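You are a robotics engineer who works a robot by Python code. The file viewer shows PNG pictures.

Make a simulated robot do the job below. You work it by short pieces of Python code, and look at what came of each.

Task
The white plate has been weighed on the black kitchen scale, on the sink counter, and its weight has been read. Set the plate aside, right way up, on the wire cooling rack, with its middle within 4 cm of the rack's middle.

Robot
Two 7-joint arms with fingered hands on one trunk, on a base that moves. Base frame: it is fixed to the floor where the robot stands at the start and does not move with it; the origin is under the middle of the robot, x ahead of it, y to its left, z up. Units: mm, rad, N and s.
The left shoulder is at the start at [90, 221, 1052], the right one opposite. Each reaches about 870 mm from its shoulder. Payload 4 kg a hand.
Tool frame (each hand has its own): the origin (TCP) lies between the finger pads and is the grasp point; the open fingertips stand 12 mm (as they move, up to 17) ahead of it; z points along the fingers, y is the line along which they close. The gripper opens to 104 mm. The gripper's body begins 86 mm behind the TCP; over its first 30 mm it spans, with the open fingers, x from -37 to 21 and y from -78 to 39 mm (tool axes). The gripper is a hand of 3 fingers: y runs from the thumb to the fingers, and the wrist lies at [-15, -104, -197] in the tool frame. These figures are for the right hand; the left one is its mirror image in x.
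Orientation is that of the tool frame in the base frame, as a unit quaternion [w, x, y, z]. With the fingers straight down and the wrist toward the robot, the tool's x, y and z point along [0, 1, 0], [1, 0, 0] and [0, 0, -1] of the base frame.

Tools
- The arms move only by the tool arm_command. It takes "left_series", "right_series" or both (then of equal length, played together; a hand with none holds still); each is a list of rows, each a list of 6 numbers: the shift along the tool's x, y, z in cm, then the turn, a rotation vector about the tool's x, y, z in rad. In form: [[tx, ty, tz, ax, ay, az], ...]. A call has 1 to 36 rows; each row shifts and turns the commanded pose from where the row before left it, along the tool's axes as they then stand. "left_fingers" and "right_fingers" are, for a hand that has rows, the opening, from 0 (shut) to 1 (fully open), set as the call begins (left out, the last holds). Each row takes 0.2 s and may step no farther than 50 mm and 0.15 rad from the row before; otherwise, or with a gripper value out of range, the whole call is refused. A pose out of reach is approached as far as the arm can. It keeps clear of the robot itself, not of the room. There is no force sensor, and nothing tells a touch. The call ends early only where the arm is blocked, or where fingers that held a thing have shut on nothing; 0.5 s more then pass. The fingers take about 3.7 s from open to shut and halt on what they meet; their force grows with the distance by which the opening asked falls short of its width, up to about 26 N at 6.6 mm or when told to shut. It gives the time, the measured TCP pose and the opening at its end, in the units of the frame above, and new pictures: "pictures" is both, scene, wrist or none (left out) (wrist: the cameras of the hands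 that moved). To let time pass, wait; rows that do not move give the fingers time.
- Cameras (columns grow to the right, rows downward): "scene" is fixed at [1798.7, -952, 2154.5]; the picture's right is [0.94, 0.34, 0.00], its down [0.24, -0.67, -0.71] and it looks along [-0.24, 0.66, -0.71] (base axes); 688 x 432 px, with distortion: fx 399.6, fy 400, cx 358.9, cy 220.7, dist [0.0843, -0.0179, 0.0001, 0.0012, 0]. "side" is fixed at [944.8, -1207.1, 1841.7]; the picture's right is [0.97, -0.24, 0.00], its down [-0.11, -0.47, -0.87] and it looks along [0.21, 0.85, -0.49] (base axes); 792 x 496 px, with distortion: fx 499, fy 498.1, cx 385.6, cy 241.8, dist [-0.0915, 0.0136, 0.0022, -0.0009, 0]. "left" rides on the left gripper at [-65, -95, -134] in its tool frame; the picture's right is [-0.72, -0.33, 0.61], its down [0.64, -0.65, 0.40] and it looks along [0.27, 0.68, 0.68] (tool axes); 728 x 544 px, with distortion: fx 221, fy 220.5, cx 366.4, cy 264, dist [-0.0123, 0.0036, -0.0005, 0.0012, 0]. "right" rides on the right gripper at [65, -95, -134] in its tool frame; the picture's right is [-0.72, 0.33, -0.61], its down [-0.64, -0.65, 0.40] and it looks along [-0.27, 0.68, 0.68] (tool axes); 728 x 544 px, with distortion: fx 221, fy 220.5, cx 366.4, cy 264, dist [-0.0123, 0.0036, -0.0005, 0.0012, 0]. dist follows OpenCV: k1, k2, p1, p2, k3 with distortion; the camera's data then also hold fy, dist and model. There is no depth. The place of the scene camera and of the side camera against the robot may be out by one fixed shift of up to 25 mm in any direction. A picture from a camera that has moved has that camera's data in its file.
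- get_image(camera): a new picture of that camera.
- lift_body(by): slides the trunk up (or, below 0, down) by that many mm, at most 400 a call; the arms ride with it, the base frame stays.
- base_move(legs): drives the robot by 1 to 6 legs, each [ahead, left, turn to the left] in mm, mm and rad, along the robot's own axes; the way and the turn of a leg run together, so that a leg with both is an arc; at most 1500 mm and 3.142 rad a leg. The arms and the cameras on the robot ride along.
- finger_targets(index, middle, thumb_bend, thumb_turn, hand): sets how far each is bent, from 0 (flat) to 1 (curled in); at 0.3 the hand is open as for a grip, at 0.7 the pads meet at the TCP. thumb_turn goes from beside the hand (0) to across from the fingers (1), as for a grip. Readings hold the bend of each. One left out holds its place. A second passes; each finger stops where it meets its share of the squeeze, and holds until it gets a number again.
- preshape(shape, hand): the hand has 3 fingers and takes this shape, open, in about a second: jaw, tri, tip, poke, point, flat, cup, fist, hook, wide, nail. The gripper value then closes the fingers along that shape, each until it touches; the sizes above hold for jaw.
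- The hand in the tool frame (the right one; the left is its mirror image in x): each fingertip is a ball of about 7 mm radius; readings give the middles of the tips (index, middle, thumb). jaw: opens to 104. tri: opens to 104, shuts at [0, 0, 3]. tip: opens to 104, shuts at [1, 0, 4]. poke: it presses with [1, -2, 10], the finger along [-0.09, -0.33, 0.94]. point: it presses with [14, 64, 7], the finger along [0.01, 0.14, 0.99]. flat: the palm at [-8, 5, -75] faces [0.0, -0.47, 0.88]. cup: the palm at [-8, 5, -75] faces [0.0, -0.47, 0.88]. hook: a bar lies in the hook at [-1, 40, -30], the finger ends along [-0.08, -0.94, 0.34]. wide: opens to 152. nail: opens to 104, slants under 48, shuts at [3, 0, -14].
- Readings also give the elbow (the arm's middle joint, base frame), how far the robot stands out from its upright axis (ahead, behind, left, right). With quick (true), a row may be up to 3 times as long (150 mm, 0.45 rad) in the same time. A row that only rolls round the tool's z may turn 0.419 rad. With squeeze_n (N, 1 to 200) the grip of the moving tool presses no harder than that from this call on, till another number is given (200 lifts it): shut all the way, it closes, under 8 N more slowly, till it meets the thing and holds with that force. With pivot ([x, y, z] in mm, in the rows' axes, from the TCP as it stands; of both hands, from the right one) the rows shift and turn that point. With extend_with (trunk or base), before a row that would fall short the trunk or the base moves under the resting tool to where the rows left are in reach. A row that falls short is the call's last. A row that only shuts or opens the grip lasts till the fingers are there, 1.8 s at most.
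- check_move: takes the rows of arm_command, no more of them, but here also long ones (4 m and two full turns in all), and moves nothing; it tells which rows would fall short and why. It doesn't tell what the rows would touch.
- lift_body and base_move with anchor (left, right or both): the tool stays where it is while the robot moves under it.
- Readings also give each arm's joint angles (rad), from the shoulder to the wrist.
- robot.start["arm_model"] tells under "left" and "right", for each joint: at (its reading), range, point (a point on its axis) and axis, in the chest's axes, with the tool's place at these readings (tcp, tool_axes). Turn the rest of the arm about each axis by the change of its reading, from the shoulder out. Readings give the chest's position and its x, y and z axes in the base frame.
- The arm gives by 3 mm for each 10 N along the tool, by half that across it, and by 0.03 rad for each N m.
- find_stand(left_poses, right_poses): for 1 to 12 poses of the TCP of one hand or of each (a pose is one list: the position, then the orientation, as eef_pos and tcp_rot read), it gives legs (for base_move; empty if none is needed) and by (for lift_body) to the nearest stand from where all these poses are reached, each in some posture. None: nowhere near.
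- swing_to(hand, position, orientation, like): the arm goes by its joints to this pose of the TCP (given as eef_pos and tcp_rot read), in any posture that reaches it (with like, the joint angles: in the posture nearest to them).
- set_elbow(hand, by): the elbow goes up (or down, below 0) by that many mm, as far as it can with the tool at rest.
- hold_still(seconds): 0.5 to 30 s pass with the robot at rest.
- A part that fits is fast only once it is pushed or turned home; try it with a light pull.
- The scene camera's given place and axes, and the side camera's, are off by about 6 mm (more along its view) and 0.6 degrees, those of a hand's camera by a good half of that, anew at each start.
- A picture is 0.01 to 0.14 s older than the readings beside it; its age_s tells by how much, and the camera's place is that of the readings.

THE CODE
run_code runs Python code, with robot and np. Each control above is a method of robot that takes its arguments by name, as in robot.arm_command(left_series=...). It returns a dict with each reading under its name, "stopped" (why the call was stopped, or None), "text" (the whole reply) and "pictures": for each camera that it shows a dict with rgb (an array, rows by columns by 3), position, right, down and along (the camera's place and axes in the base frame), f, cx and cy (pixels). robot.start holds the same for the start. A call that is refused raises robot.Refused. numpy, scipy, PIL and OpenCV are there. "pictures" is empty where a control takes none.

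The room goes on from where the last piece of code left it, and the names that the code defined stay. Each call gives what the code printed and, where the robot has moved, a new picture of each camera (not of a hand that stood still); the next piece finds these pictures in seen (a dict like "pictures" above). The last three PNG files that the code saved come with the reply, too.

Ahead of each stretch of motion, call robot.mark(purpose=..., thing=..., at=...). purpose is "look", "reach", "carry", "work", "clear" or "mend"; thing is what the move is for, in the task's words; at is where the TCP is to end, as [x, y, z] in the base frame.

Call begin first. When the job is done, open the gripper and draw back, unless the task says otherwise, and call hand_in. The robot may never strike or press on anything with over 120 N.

Request:
begin()

```text
The code runs in /workdir/runs/start0.
time: 0.0
left_eef_pos: [527.1, 262.5, 1133.6]
left_tcp_rot: [-0.001, 0.707, 0.707, -0.001]
left_finger_gap: 103.5
left_shape: jaw
left_bend: [0.3, 0.3, 0.3, 0.97]
left_fingertips: [[-5.9, 57.5, 2.8], [10.8, 59.0, 4.1], [1.2, -58.5, 1.7]]
left_joint angles: [1.299, 1.178, -0.304, 1.833, 1.323, -1.974, 0.747]
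left_elbow: [299.7, 457.7, 1093.5]
right_eef_pos: [543.2, -277.1, 1214.6]
right_tcp_rot: [0.0, 0.708, 0.707, -0.001]
right_finger_gap: 103.8
right_shape: jaw
right_bend: [0.3, 0.3, 0.3, 0.97]
right_fingertips: [[5.9, 58.1, 2.5], [-11.7, 59.2, 3.9], [-0.3, -58.4, 1.7]]
right_joint angles: [1.665, 1.251, -0.625, 1.543, -1.702, 1.904, -2.515]
right_elbow: [288.3, -445.5, 1173.3]
trunk travel left (down, up): [-453.0, 487.0]
robot x, y, heading: [-0.2, -0.2, 0.003]
stands out: [621.0, 343.0, 540.0, 522.0]
chest position: [3.6, -1.0, 1037.7]
chest axes: [[1.0, 0.0, -0.0025], [0.0, 1.0, 0.0], [0.0025, 0.0, 1.0]]
at 0 s; pictures: scene, right, left, side
```

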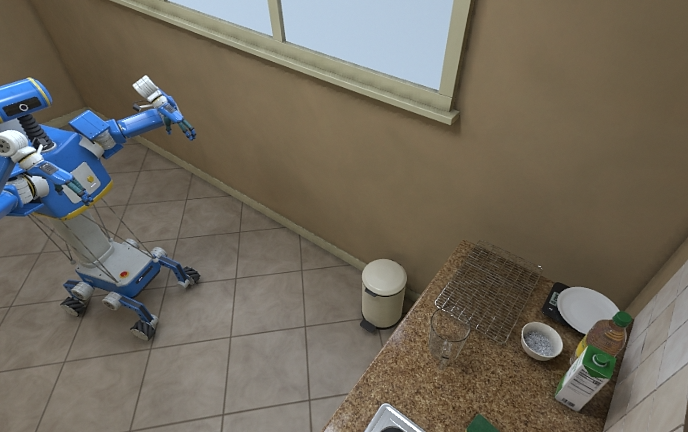

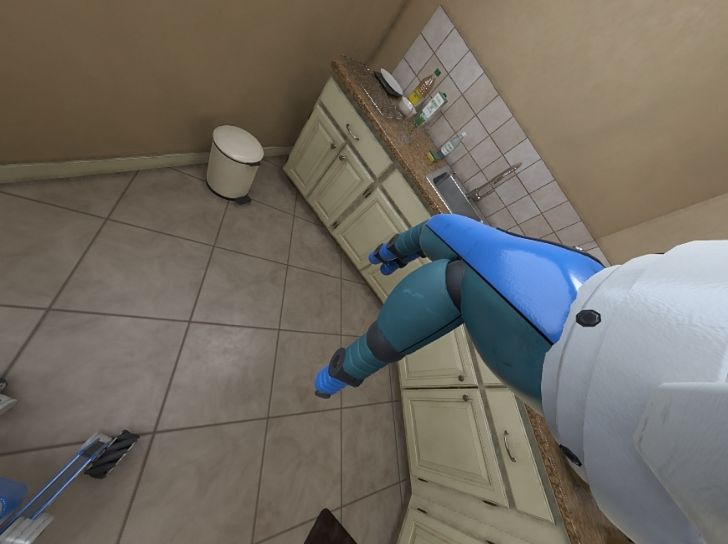

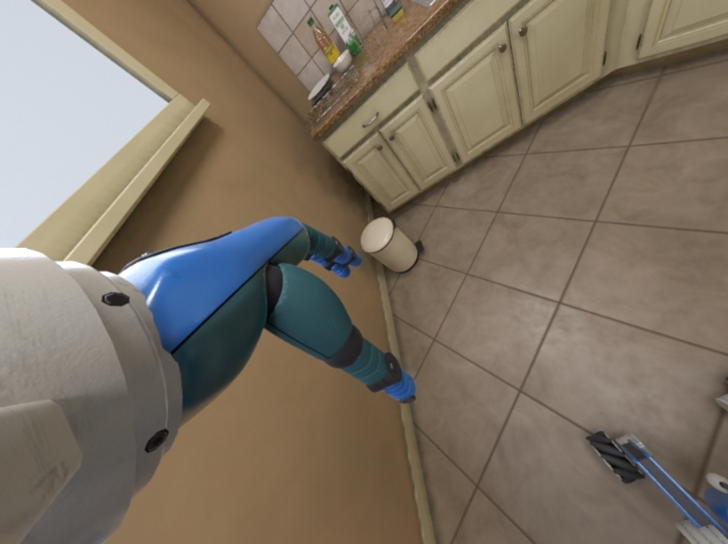

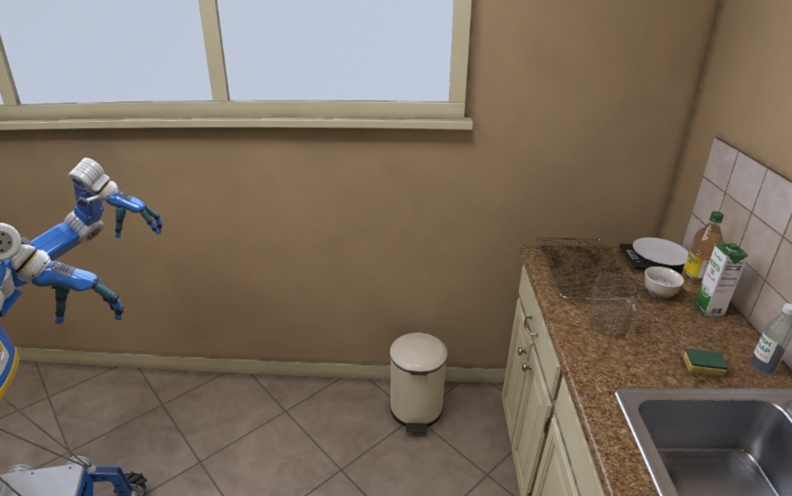

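```python
from PIL import Image
import cv2
S=robot.start
print(S.keys())
P=S['pictures']
for k,v in P.items():
    print(k,{a:b for a,b in v.items() if a!='rgb'})
print(S['arm_model'])
def crop(pic,box,sc,name):
    im=Image.fromarray(np.array(pic['rgb']).astype(np.uint8)).crop(box)
    im=im.resize((int(im.width*sc),int(im.height*sc)),Image.BICUBIC); im.save(name)
crop(P['scene'],(410,220,660,420),5,'a.png')
crop(P['side'],(510,190,770,350),5,'b.png')
crop(P['right'],(320,30,480,170),6,'c.png')
```

```text
dict_keys(['stopped', 'text', 'time', 'left_eef_pos', 'left_tcp_rot', 'left_finger_gap', 'left_shape', 'left_bend', 'left_fingertips', 'left_joint angles', 'left_elbow', 'right_eef_pos', 'right_tcp_rot', 'right_finger_gap', 'right_shape', 'right_bend', 'right_fingertips', 'right_joint angles', 'right_elbow', 'trunk travel left (down, up)', 'robot x, y, heading', 'stands out', 'chest position', 'chest axes', 'pictures', 'arm_model'])
scene {'position': array([1798.7, -952. , 2154.5]), 'right': array([0.9406, 0.3396, 0.    ]), 'down': array([ 0.2407, -0.6668, -0.7053]), 'along': array([-0.2395,  0.6634, -0.7089]), 'f': 399.6, 'cx': 358.9, 'cy': 220.7, 'fy': 400.0, 'dist': array([ 0.0843, -0.0179,  0.0001,  0.0012,  0.    ]), 'model': 'radial', 'age_s': 0.078}
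right {'position': array([ 449.8, -210.5, 1349.4]), 'right': array([ 0.3261, -0.7178,  0.6152]), 'down': array([-0.655 , -0.6408, -0.4005]), 'along': array([ 0.6817, -0.2724, -0.6791]), 'f': 221.0, 'cx': 366.4, 'cy': 264.0, 'fy': 220.5, 'dist': array([-0.0123,  0.0036, -0.0005,  0.0012,  0.    ]), 'model': 'radial', 'age_s': 0.073}
left {'position': array([ 432.5,  198.5, 1267. ]), 'right': array([-0.3267, -0.7196, -0.6127]), 'down': array([-0.6532,  0.6405, -0.4039]), 'along': array([ 0.6832,  0.2682, -0.6792]), 'f': 221.0, 'cx': 366.4, 'cy': 264.0, 'fy': 220.5, 'dist': array([-0.0123,  0.0036, -0.0005,  0.0012,  0.    ]), 'model': 'radial', 'age_s': 0.085}
side {'position': array([  944.8, -1207.1,  1841.7]), 'right': array([ 0.9716, -0.2366,  0.    ]), 'down': array([-0.1149, -0.4718, -0.8742]), 'along': array([ 0.2068,  0.8494, -0.4856]), 'f': 499.0, 'cx': 385.6, 'cy': 241.8, 'fy': 498.1, 'dist': array([-0.0915,  0.0136,  0.0022, -0.0009,  0.    ]), 'model': 'radial', 'age_s': 0.087}
{'left': {'at': [1.29887, 1.17862, -0.30456, 1.83312, 1.32279, -1.97344, 0.74752], 'range': [[-1.15192, 2.96706], [-0.40143, 2.56563], [-2.56563, 2.56563], [0.03491, 2.51327], [-2.86234, 2.86234], [-2.00713, 2.00713], [-3.00197, 3.00197]], 'point': [[67.4, 155.0, 1.0], [87.3, 220.5, 15.5], [146.3, 296.0, 21.8], [298.2, 459.0, 59.4], [350.6, 414.4, 140.9], [416.0, 278.4, 297.7], [449.3, 278.4, 253.9]], 'axis': [[0.0007, -0.9553, -0.2955], [0.2662, -0.2847, 0.9209], [-0.6146, -0.7861, -0.0653], [0.6286, -0.438, -0.6427], [-0.3009, 0.625, -0.7203], [-0.5409, -0.734, -0.4108], [-0.6047, -0.0002, 0.7965]], 'slides': [False, False, False, False, False, False, False], 'tcp': [521.2, 263.3, 100.8], 'tool_axes': [[-0.0008, 1.0, -0.0004], [1.0, 0.0008, 0.0036], [0.0036, -0.0004, -1.0]]}, 'right':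 {'at': [1.66504, 1.2521, -0.62448, 1.54217, -1.70222, 1.90328, -2.51537], 'range': [[-1.15192, 2.96706], [-0.40143, 2.56563], [-2.56563, 2.56563], [0.03491, 2.51327], [-2.86234, 2.86234], [-2.00713, 2.00713], [-3.00197, 3.00197]], 'point': [[67.4, -155.0, 1.0], [87.9, -218.3, 22.7], [143.3, -291.5, 51.0], [284.3, -444.9, 138.4], [343.5, -411.6, 220.7], [433.2, -291.0, 378.1], [466.5, -291.0, 334.3]], 'axis': [[-0.0007, -0.9553, 0.2955], [0.0966, -0.2942, -0.9509], [0.5766, -0.7621, 0.2944], [-0.7146, -0.2958, 0.6339], [0.4124, 0.5538, 0.7234], [-0.4666, 0.8104, -0.3545], [0.605, 0.0, -0.7962]], 'slides': [False, False, False, False, False, False, False], 'tcp': [538.5, -275.9, 181.2], 'tool_axes': [[0.0, 1.0, 0.0001], [1.0, 0.0, 0.004], [0.004, 0.0001, -1.0]]}}
at 0 s; pictures: a.png, b.png, c.png
```

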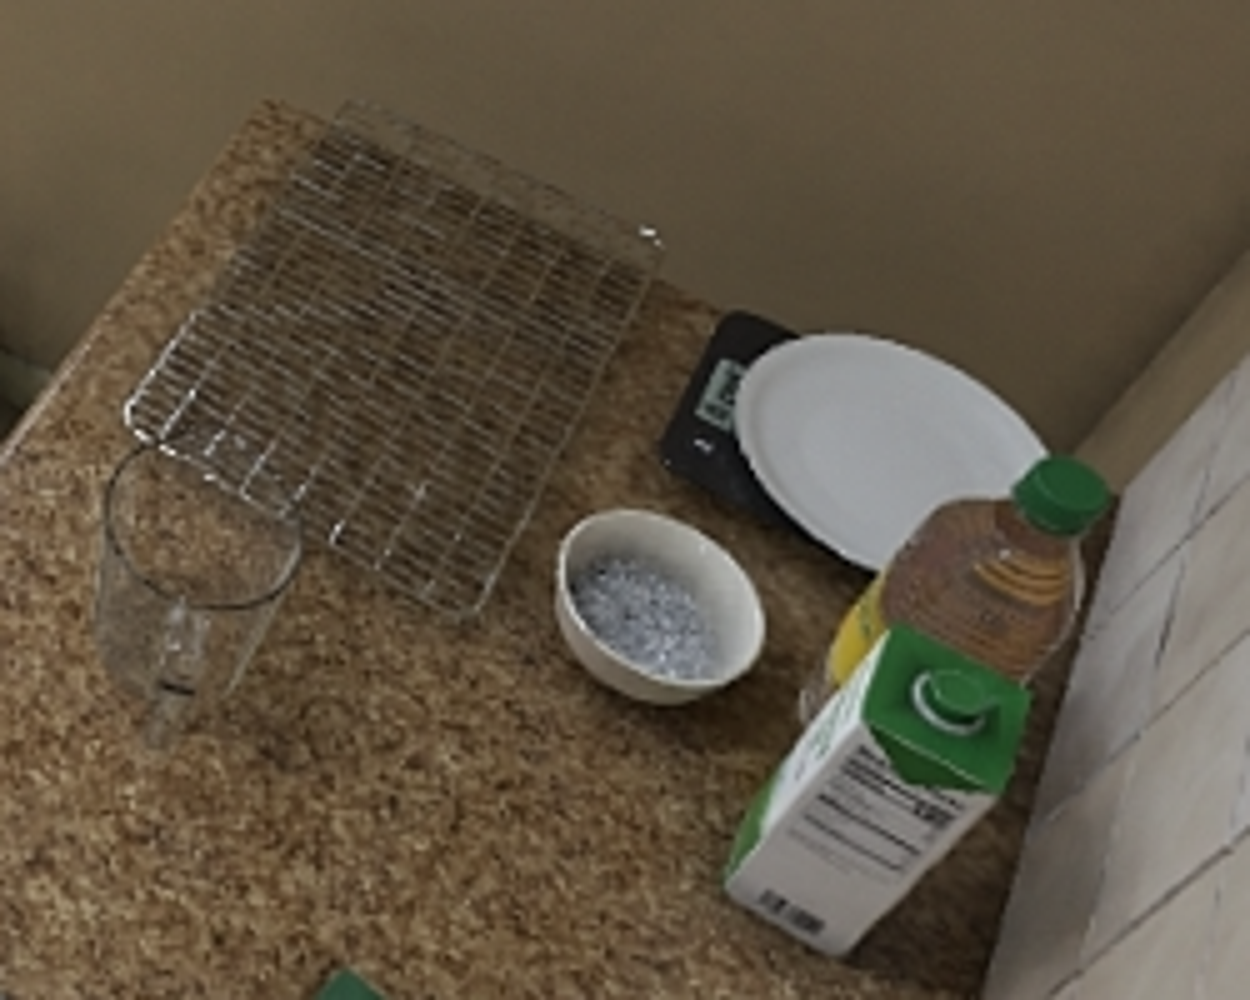

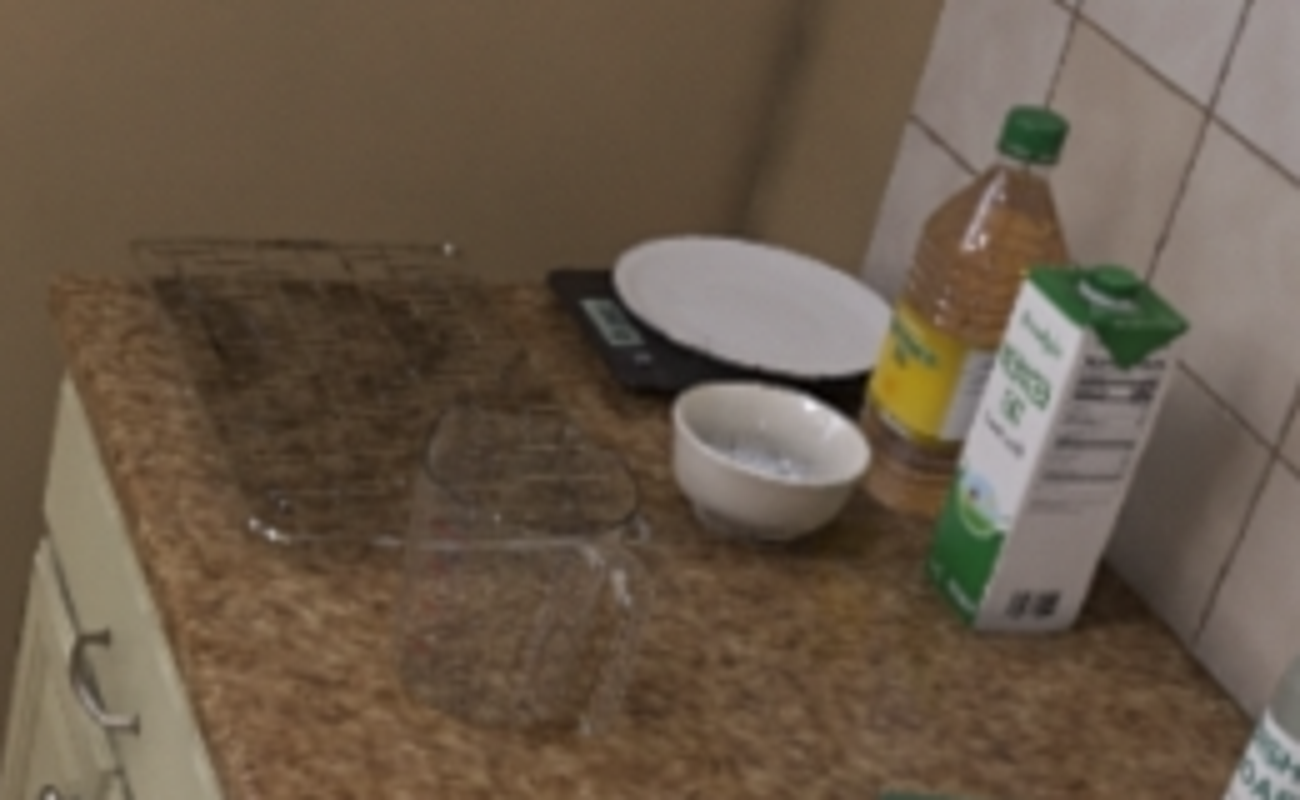

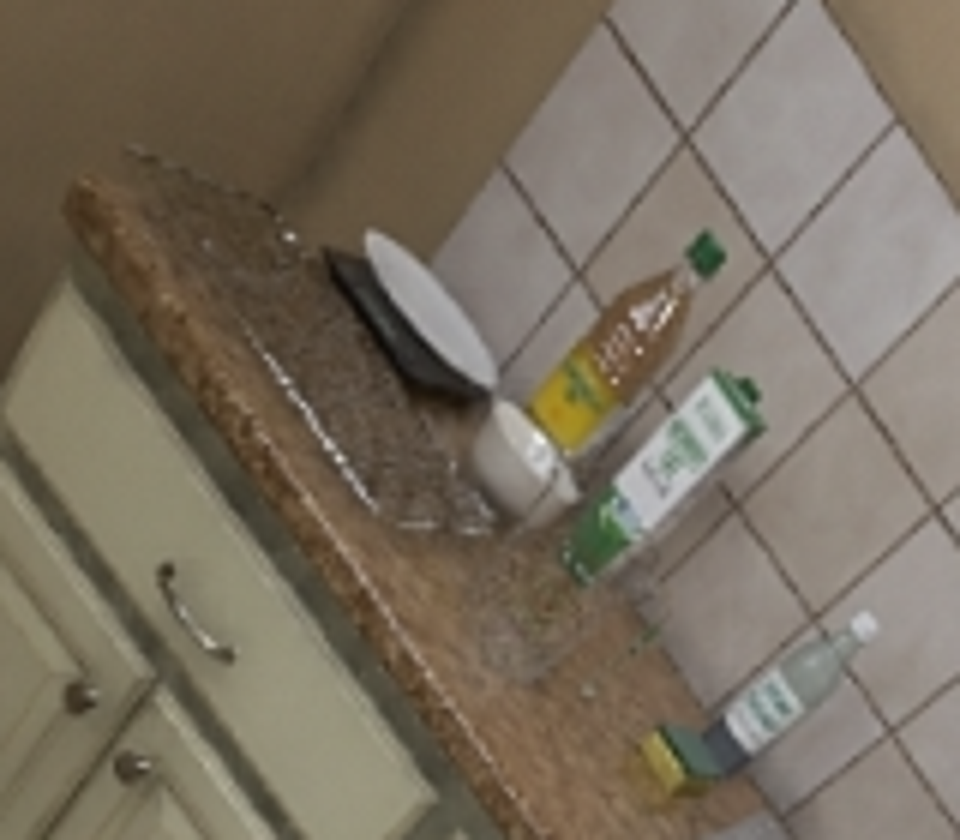

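```python
from scipy.spatial.transform import Rotation as Rot
from scipy.optimize import least_squares
np.set_printoptions(precision=1,suppress=True,linewidth=150)
def Kof(p): return np.array([[p['f'],0,p['cx']],[0,p.get('fy',p['f']),p['cy']],[0,0,1.]])
def Rof(p): return np.array([p['right'],p['down'],p['along']],float)
def ray(p,u,v):
    xy=cv2.undistortPointsIter(np.array([[[u,v]]],float),Kof(p),np.array(p['dist'],float),None,None,(3,100,1e-9))[0,0]
    d=Rof(p).T@np.array([xy[0],xy[1],1]); return np.array(p['position'],float),d/np.linalg.norm(d)
def proj(p,X):
    X=np.atleast_2d(np.array(X,float)); c=(X-p['position'])@Rof(p).T
    uv,_=cv2.projectPoints(c.reshape(-1,1,3),np.zeros(3),np.zeros(3),Kof(p),np.array(p['dist'],float)); return uv.reshape(-1,2)
def tri(obs):
    A=np.zeros((3,3));b=np.zeros(3);rs=[]
    for p,(u,v) in obs:
        o,d=ray(p,u,v);M=np.eye(3)-np.outer(d,d);A+=M;b+=M@o;rs.append((o,M))
    X=np.linalg.solve(A,b);return X,[round(float(np.linalg.norm(M@(X-o))),1) for o,M in rs]
def onz(p,u,v,z):
    o,d=ray(p,u,v);return o+d*(z-o[2])/d[2]
def un(box,sc): return lambda x,y:(box[0]+x/sc-0.5,box[1]+y/sc-0.5)
A=un((410,220),5);B=un((510,190),5);C=un((320,30),6)
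sc,sd,rc=P['scene'],P['side'],P['right']
pts={'counter corner':((268,100),(52,285),(82,178)),'cap':((1065,485),(1035,118),(712,245)),
'rack near-left':((128,412),(255,530),(385,520)),'rack far-right':((655,235),(452,247),(290,237)),'rack far-left':((348,100),(132,243),(128,150)),
'scale fl':((735,310),(548,272),(325,250)),'scale nl':((660,455),(622,380),(400,365)),'bowl':((662,598),(770,434),(535,450)),'plate':((900,455),(760,305),(432,310)),'milk cap':((958,690),(1113,280),(748,385))}
for k,(a,b,c) in pts.items():
    print(k,tri([(sc,A(*a)),(sd,B(*b))]),tri([(sc,A(*a)),(sd,B(*b)),(rc,C(*c))]))
print('jug',tri([(sc,A(202,520)),(sd,B(530,470))]))
print('bin',tri([(sc,(384,275)),(sd,(418,350))]))
for uv in [(100,365),(300,373),(500,383)]: print('wall base',onz(sd,*uv,0))
for uv in [(200,176),(300,234),(360,269)]: print('wall base',onz(sc,*uv,0))
print('sill',tri([(sc,(458,113)),(sd,(472,121))]))
```

```text
counter corner (array([1823.5,  252.5,  916.6]), [2.1, 2.1]) (array([1827. ,  267.4,  907.3]), [6.5, 4.2, 5.3])
cap (array([2248.9, -160. , 1206.1]), [2.5, 2.5]) (array([2266.8, -136.9, 1186.3]), [9.2, 10.7, 6.7])
rack near-left (array([1779.4, -104.9,  942.7]), [2.2, 2.2]) (array([1782.7,  -93.9,  931.3]), [5.2, 5.5, 3.4])
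rack far-right (array([2113.9,  176. ,  954.2]), [1.0, 1.0]) (array([2118.6,  182.6,  940.1]), [4.2, 9.7, 12.9])
rack far-left (array([1882.4,  244.7,  948.5]), [3.1, 3.1]) (array([1888.4,  265.8,  933.2]), [7.8, 7.4, 5.1])
scale fl (array([2170.6,  131.4,  947.9]), [2.7, 2.7]) (array([2181. ,  151. ,  931.8]), [7.2, 7.4, 4.7])
scale nl (array([2125.1,  -14.5,  947.3]), [2.8, 2.8]) (array([2140. ,   13.7,  925.2]), [12.8, 9.5, 10.8])
bowl (array([2116.5, -157.3,  993.8]), [2.9, 2.9]) (array([2127. , -140.3,  978.1]), [8.8, 6.9, 6.4])
plate (array([2265.1,   21.5,  970. ]), [0.9, 0.9]) (array([2279.6,   44. ,  951.3]), [8.1, 8.4, 6.5])
milk cap (array([2209.7, -274.7, 1161.4]), [0.5, 0.5]) (array([2224.3, -256.2, 1144.8]), [8.6, 8.6, 7.3])
jug (array([1838.5, -257.2, 1076.7]), [2.7, 2.7])
bin (array([1471.9,  356.2,  390.6]), [4.4, 4.4])
wall base [ -88.4 1052.2    0. ]
wall base [966.6 757.1   0. ]
wall base [1944.   442.9    0. ]
wall base [-371.5 1108.7    0. ]
wall base [710.3 787.6   0. ]
wall base [1234.5  632.5    0. ]
sill (array([1685.4,  482.5, 1345.5]), [0.2, 0.2])
at 0 s; pictures: none, as the robot has not moved
```

```python
crop(P['side'],(0,140,180,340),6,'a.png')
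crop(P['scene'],(0,60,220,350),4,'b.png')
crop(P['left'],(180,180,440,420),4,'c.png')
for uv in [(143,340),(190,288),(72,316)]: print('wheel',onz(sc,*uv,0))
for uv in [(143,331),(190,278),(72,307)]: print('wheel c',onz(sc,*uv,50))
for uv in [(587,437),(600,431),(642,476),(625,484)]: print('wheel L',onz(P['left'],*uv,50))
for uv in [(140,435),(125,430),(85,472),(100,479)]: print('wheel R',onz(P['right'],*uv,50))
```

```text
wheel [ 231.  -265.9    0. ]
wheel [255.6 121.5   0. ]
wheel [-268.3 -270.7    0. ]
wheel c [ 228.1 -236.9   50. ]
wheel c [243.2 161.4  50. ]
wheel c [-269.8 -239.7   50. ]
wheel L [309.8 238.   50. ]
wheel L [310.7 192.8  50. ]
wheel L [195.  190.5  50. ]
wheel L [191.3 243.4  50. ]
wheel R [ 312.  -234.1   50. ]
wheel R [ 308.9 -183.6   50. ]
wheel R [ 193.9 -181.    50. ]
wheel R [ 190.5 -230.1   50. ]
at 0 s; pictures: a.png, b.png, c.png
```

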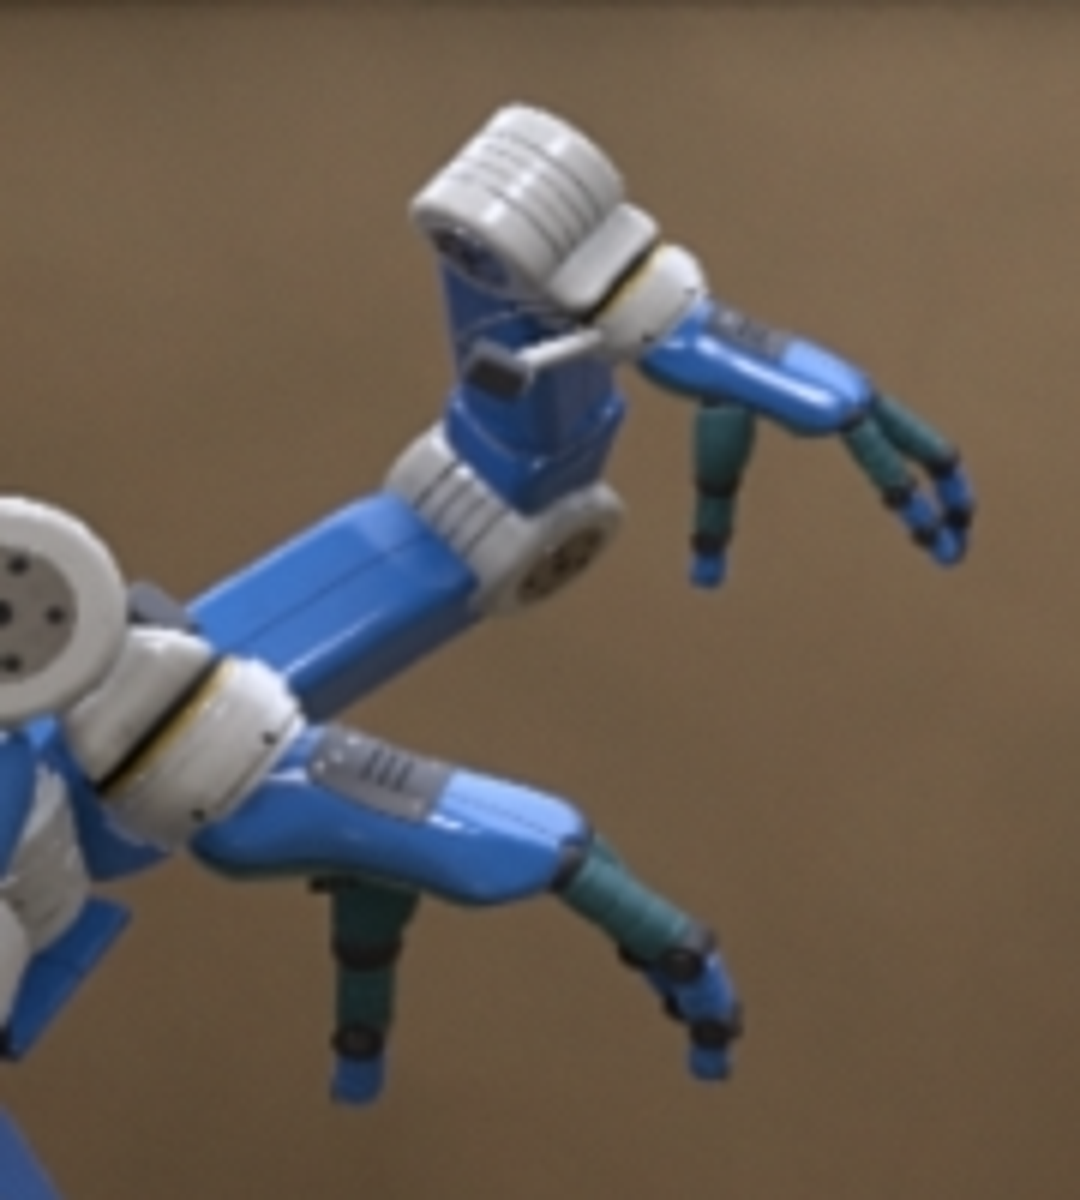

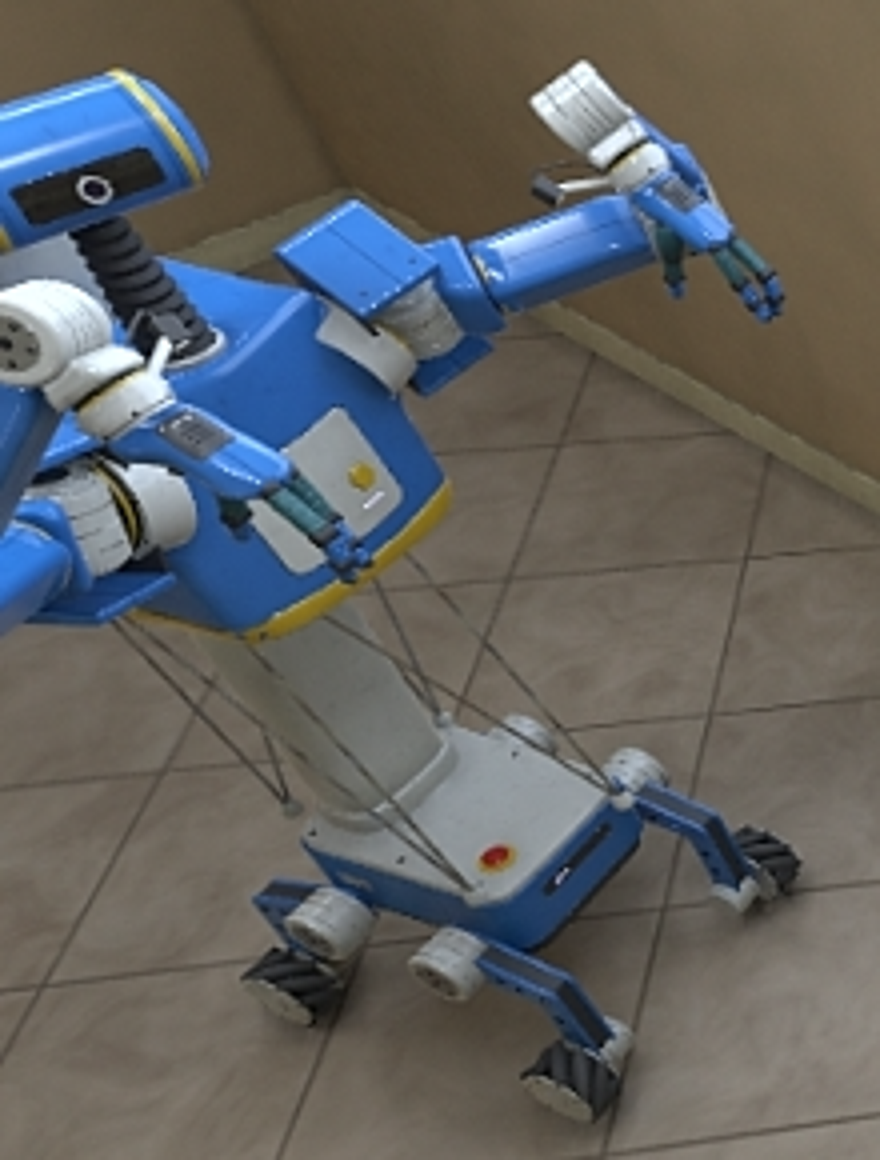

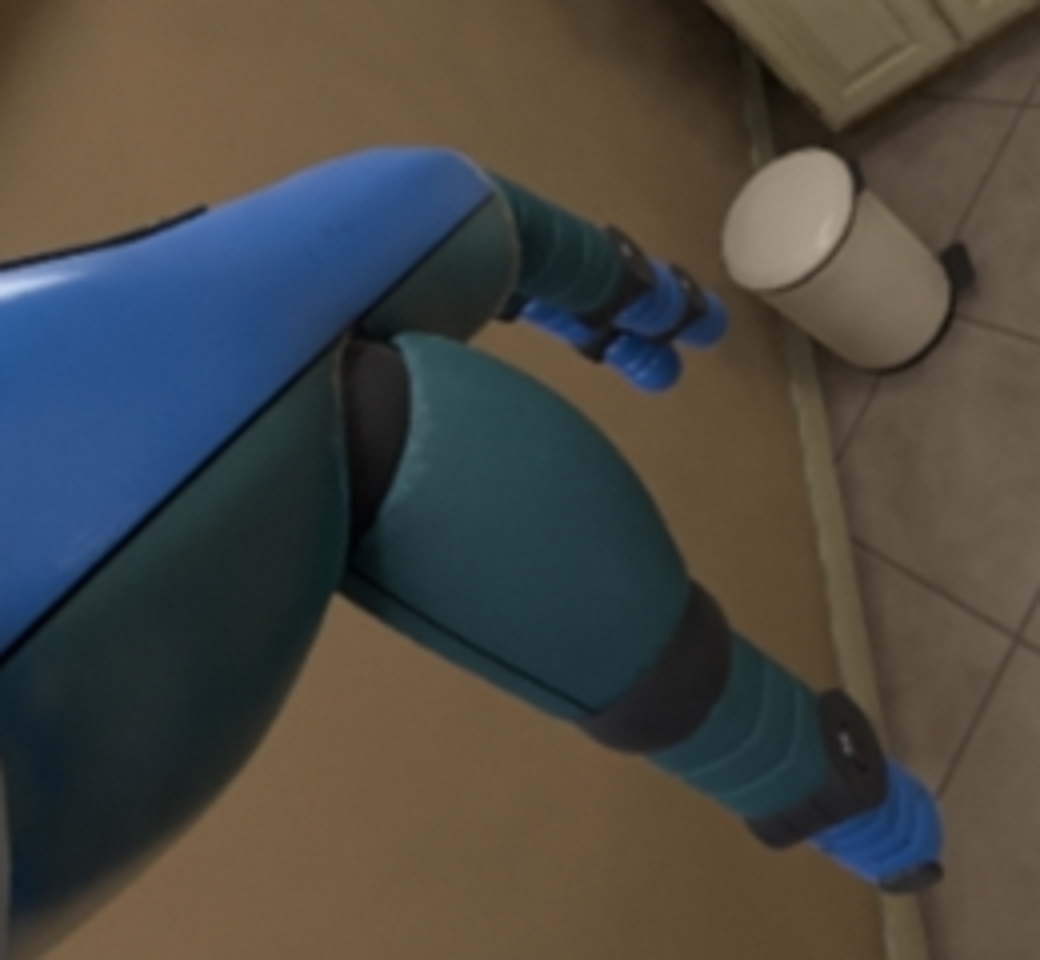

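```python
def Rq(q): return Rot.from_quat([q[1],q[2],q[3],q[0]]).as_matrix()
def qR(R):
    q=Rot.from_matrix(R).as_quat(); return [q[3],q[0],q[1],q[2]]
def pose(r,h): return np.array(r[h+'_eef_pos'],float),Rq(r[h+'_tcp_rot'])
pr,Rr=pose(S,'right');pl,Rl=pose(S,'left')
D=un((0,140),6)
def ontool(p,uv,t,R,x):
    o,d=ray(p,*uv);o=R.T@(o-t);d=R.T@d;return o+d*(x-o[0])/d[0]
for n,uv,x in [('thumb tip',(357,1080),0),('thumb ip',(358,1040),-7),('thumb mp',(365,950),-7),('mid tip',(710,1060),-11),('mid dip',(712,1028),-18),('mid pip',(682,960),-18),('mcp',(560,860),-15)]:
    print(n,ontool(sd,D(*uv),pr,Rr,x))
for n,uv,x in [('thumb tip',(708,572),0),('thumb ip',(708,545),-7),('thumb mp',(716,483),-7),('ind tip',(928,555),-6),('ind dip',(925,535),-13),('ind pip',(897,497),-14),('mcp',(845,420),-10),('wrist',(520,200),15),('cam',(497,372),-65)]:
    print('L',n,ontool(sd,D(*uv),pl,Rl,x))
E=un((180,180),4)
for n,uv,x in [('thumb tip',(895,840),1),('thumb ip',(820,770),0),('thumb mp',(665,675),-2),('thumb base',(370,430),-4),('ind tip',(702,320),-6),('ind dip',(675,305),-7),('ind pip',(612,275),-8),('mid tip',(655,365),11)]:
    print('Lc',n,ontool(P['left'],E(*uv),pl,Rl,x))
print(proj(sd,pr+np.array(S['right_fingertips'])@Rr.T), D(710,1060),D(357,1080))
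print(proj(sd,pl+np.array(S['left_fingertips'])@Rl.T), D(948,548),D(708,572))
F=un((0,60),4)
print(proj(sc,pl+np.array(S['left_fingertips'])@Rl.T), F(764,314),F(676,290))
crop(P['scene'],(535,272,635,345),12,'a.png')
crop(P['side'],(612,228,702,283),14,'b.png')
crop(P['left'],(295,55,355,120),16,'c.png')
```

```text
thumb tip [  0.  -69.7  -3.3]
thumb ip [ -7.  -60.8 -24.2]
thumb mp [ -7.  -47.7 -59.7]
mid tip [-11.   51.2  -0.5]
mid dip [-18.   57.8 -18.3]
mid pip [-18.   55.3 -47.2]
mcp [-15.   26.3 -90.1]
L thumb tip [  0.  -69.2  -4.4]
L thumb ip [ -7.  -63.3 -22.8]
L thumb mp [ -7.  -51.3 -56.5]
L ind tip [-6.  40.8 -3.3]
L ind dip [-13.   43.5 -18.1]
L ind pip [-14.   34.8 -41.4]
L mcp [-10.   18.1 -84.6]
L wrist [  15.  -113.  -206.5]
L cam [ -65.  -116.2 -150.9]
Lc thumb tip [  1.  -62.4  -5.2]
Lc thumb ip [  0.  -53.7 -19.9]
Lc thumb mp [ -2.  -45.3 -50.4]
Lc thumb base [ -4.  -24.5 -90.6]
Lc ind tip [-6.  47.  -6.7]
Lc ind dip [ -7.   43.4 -18.2]
Lc ind pip [ -8.   36.5 -39.9]
Lc mid tip [11.  49.4 -4. ]
[[123.3 312.1]
 [122.3 317.5]
 [ 65.3 320.8]] (117.83333333333333, 316.16666666666663) (59.0, 319.5)
[[160.2 233.1]
 [161.5 231. ]
 [121.7 236. ]] (157.5, 230.83333333333331) (117.5, 234.83333333333331)
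[[195.7 136.7]
 [198.4 135.1]
 [174.5 130.4]] (190.5, 138.0) (168.5, 132.0)
at 0 s; pictures: a.png, b.png, c.png
```

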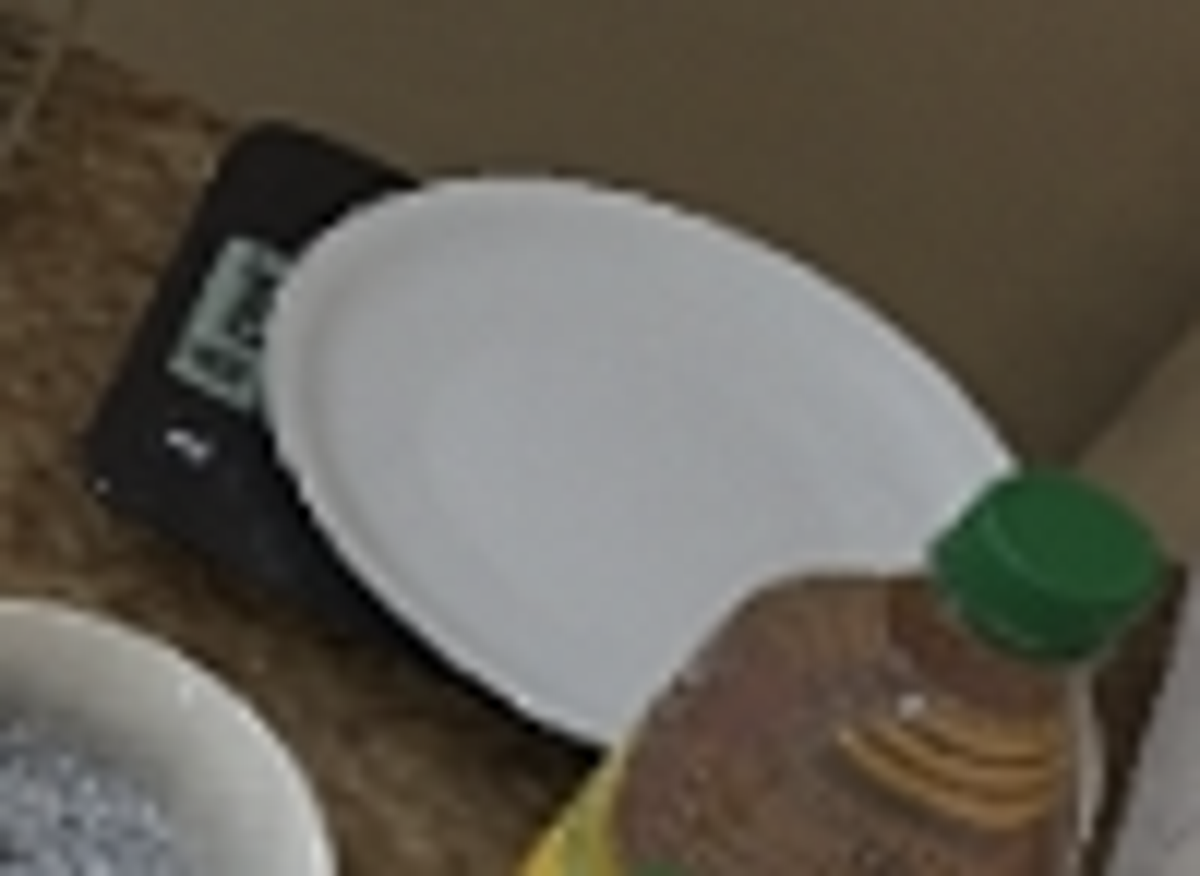

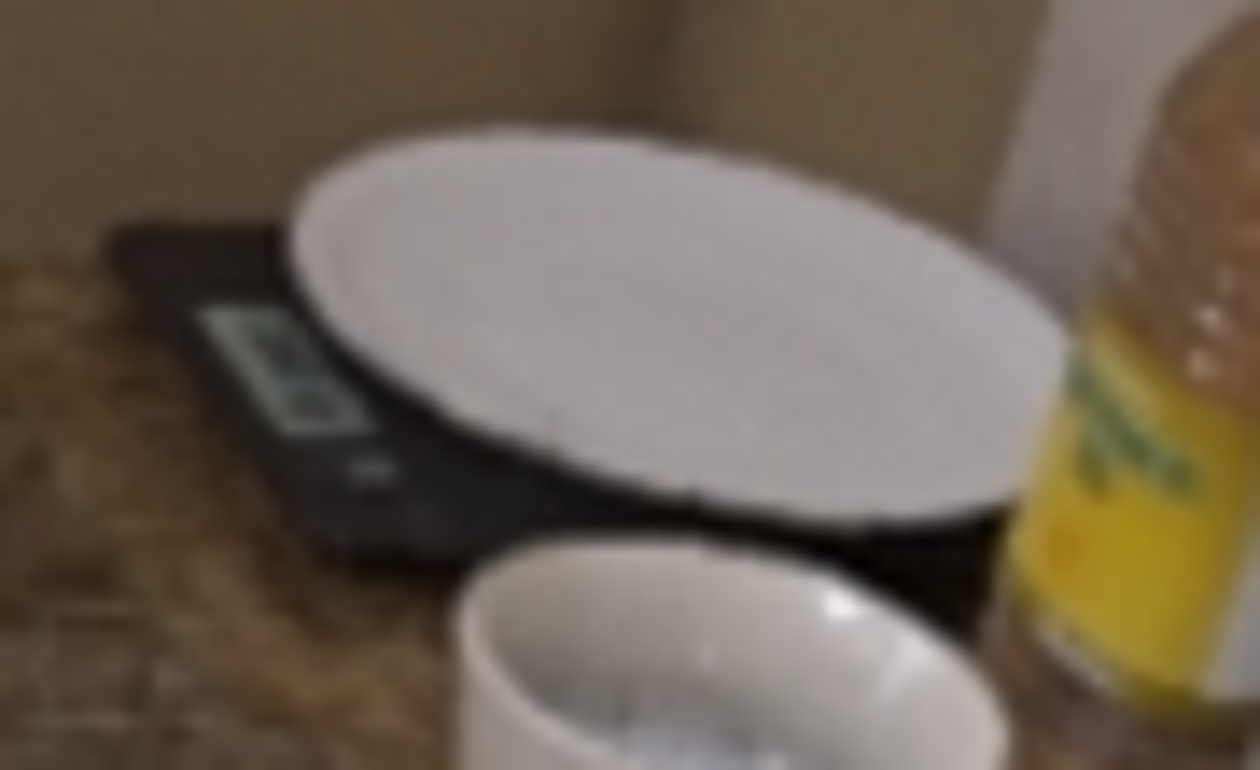

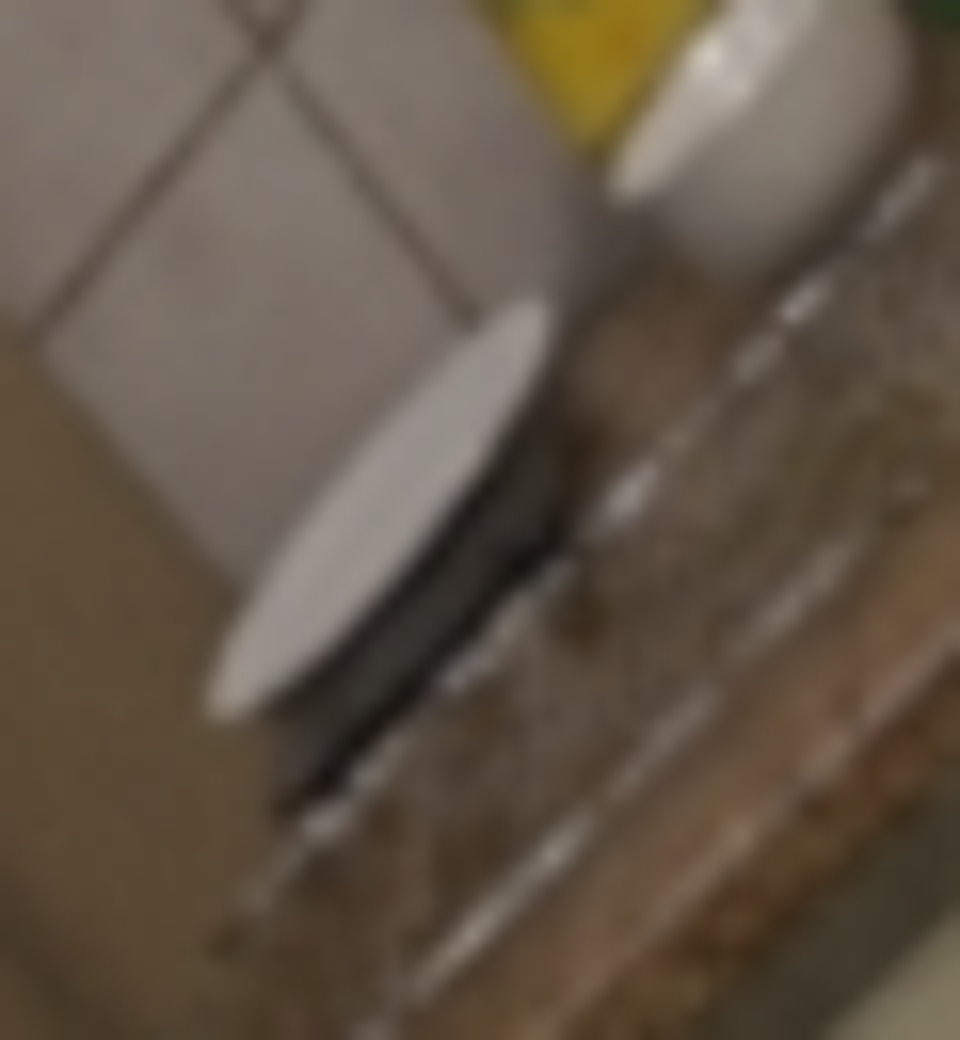

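```python
G=un((535,272),12);H=un((612,228),14);I=un((295,55),16)
rim={'scene':[G(*x) for x in [(265,350),(290,275),(350,215),(430,185),(530,176),(650,195),(780,250),(900,335),(1000,450),(600,745),(500,700),(400,625),(320,520),(280,440)]],
'side':[H(*x) for x in [(290,240),(330,175),(420,138),(520,127),(650,135),(800,175),(940,240),(1060,330),(990,508),(860,523),(700,498),(560,460),(450,412),(360,355),(310,295)]],
'left':[I(*x) for x in [(212,715),(250,620),(330,500),(430,385),(530,303),(550,330),(490,440),(400,550),(310,660)]],
'right':[C(*x) for x in [(366,232),(400,248),(450,298),(488,352),(495,388),(455,368),(410,320),(375,268)]]}
crop(P['left'],(250,0,470,160),6,'a.png')
crop(P['right'],(300,220,440,410),6,'b.png')
crop(P['right'],(190,110,320,220),8,'c.png')
```

```text
at 0 s; pictures: a.png, b.png, c.png
```

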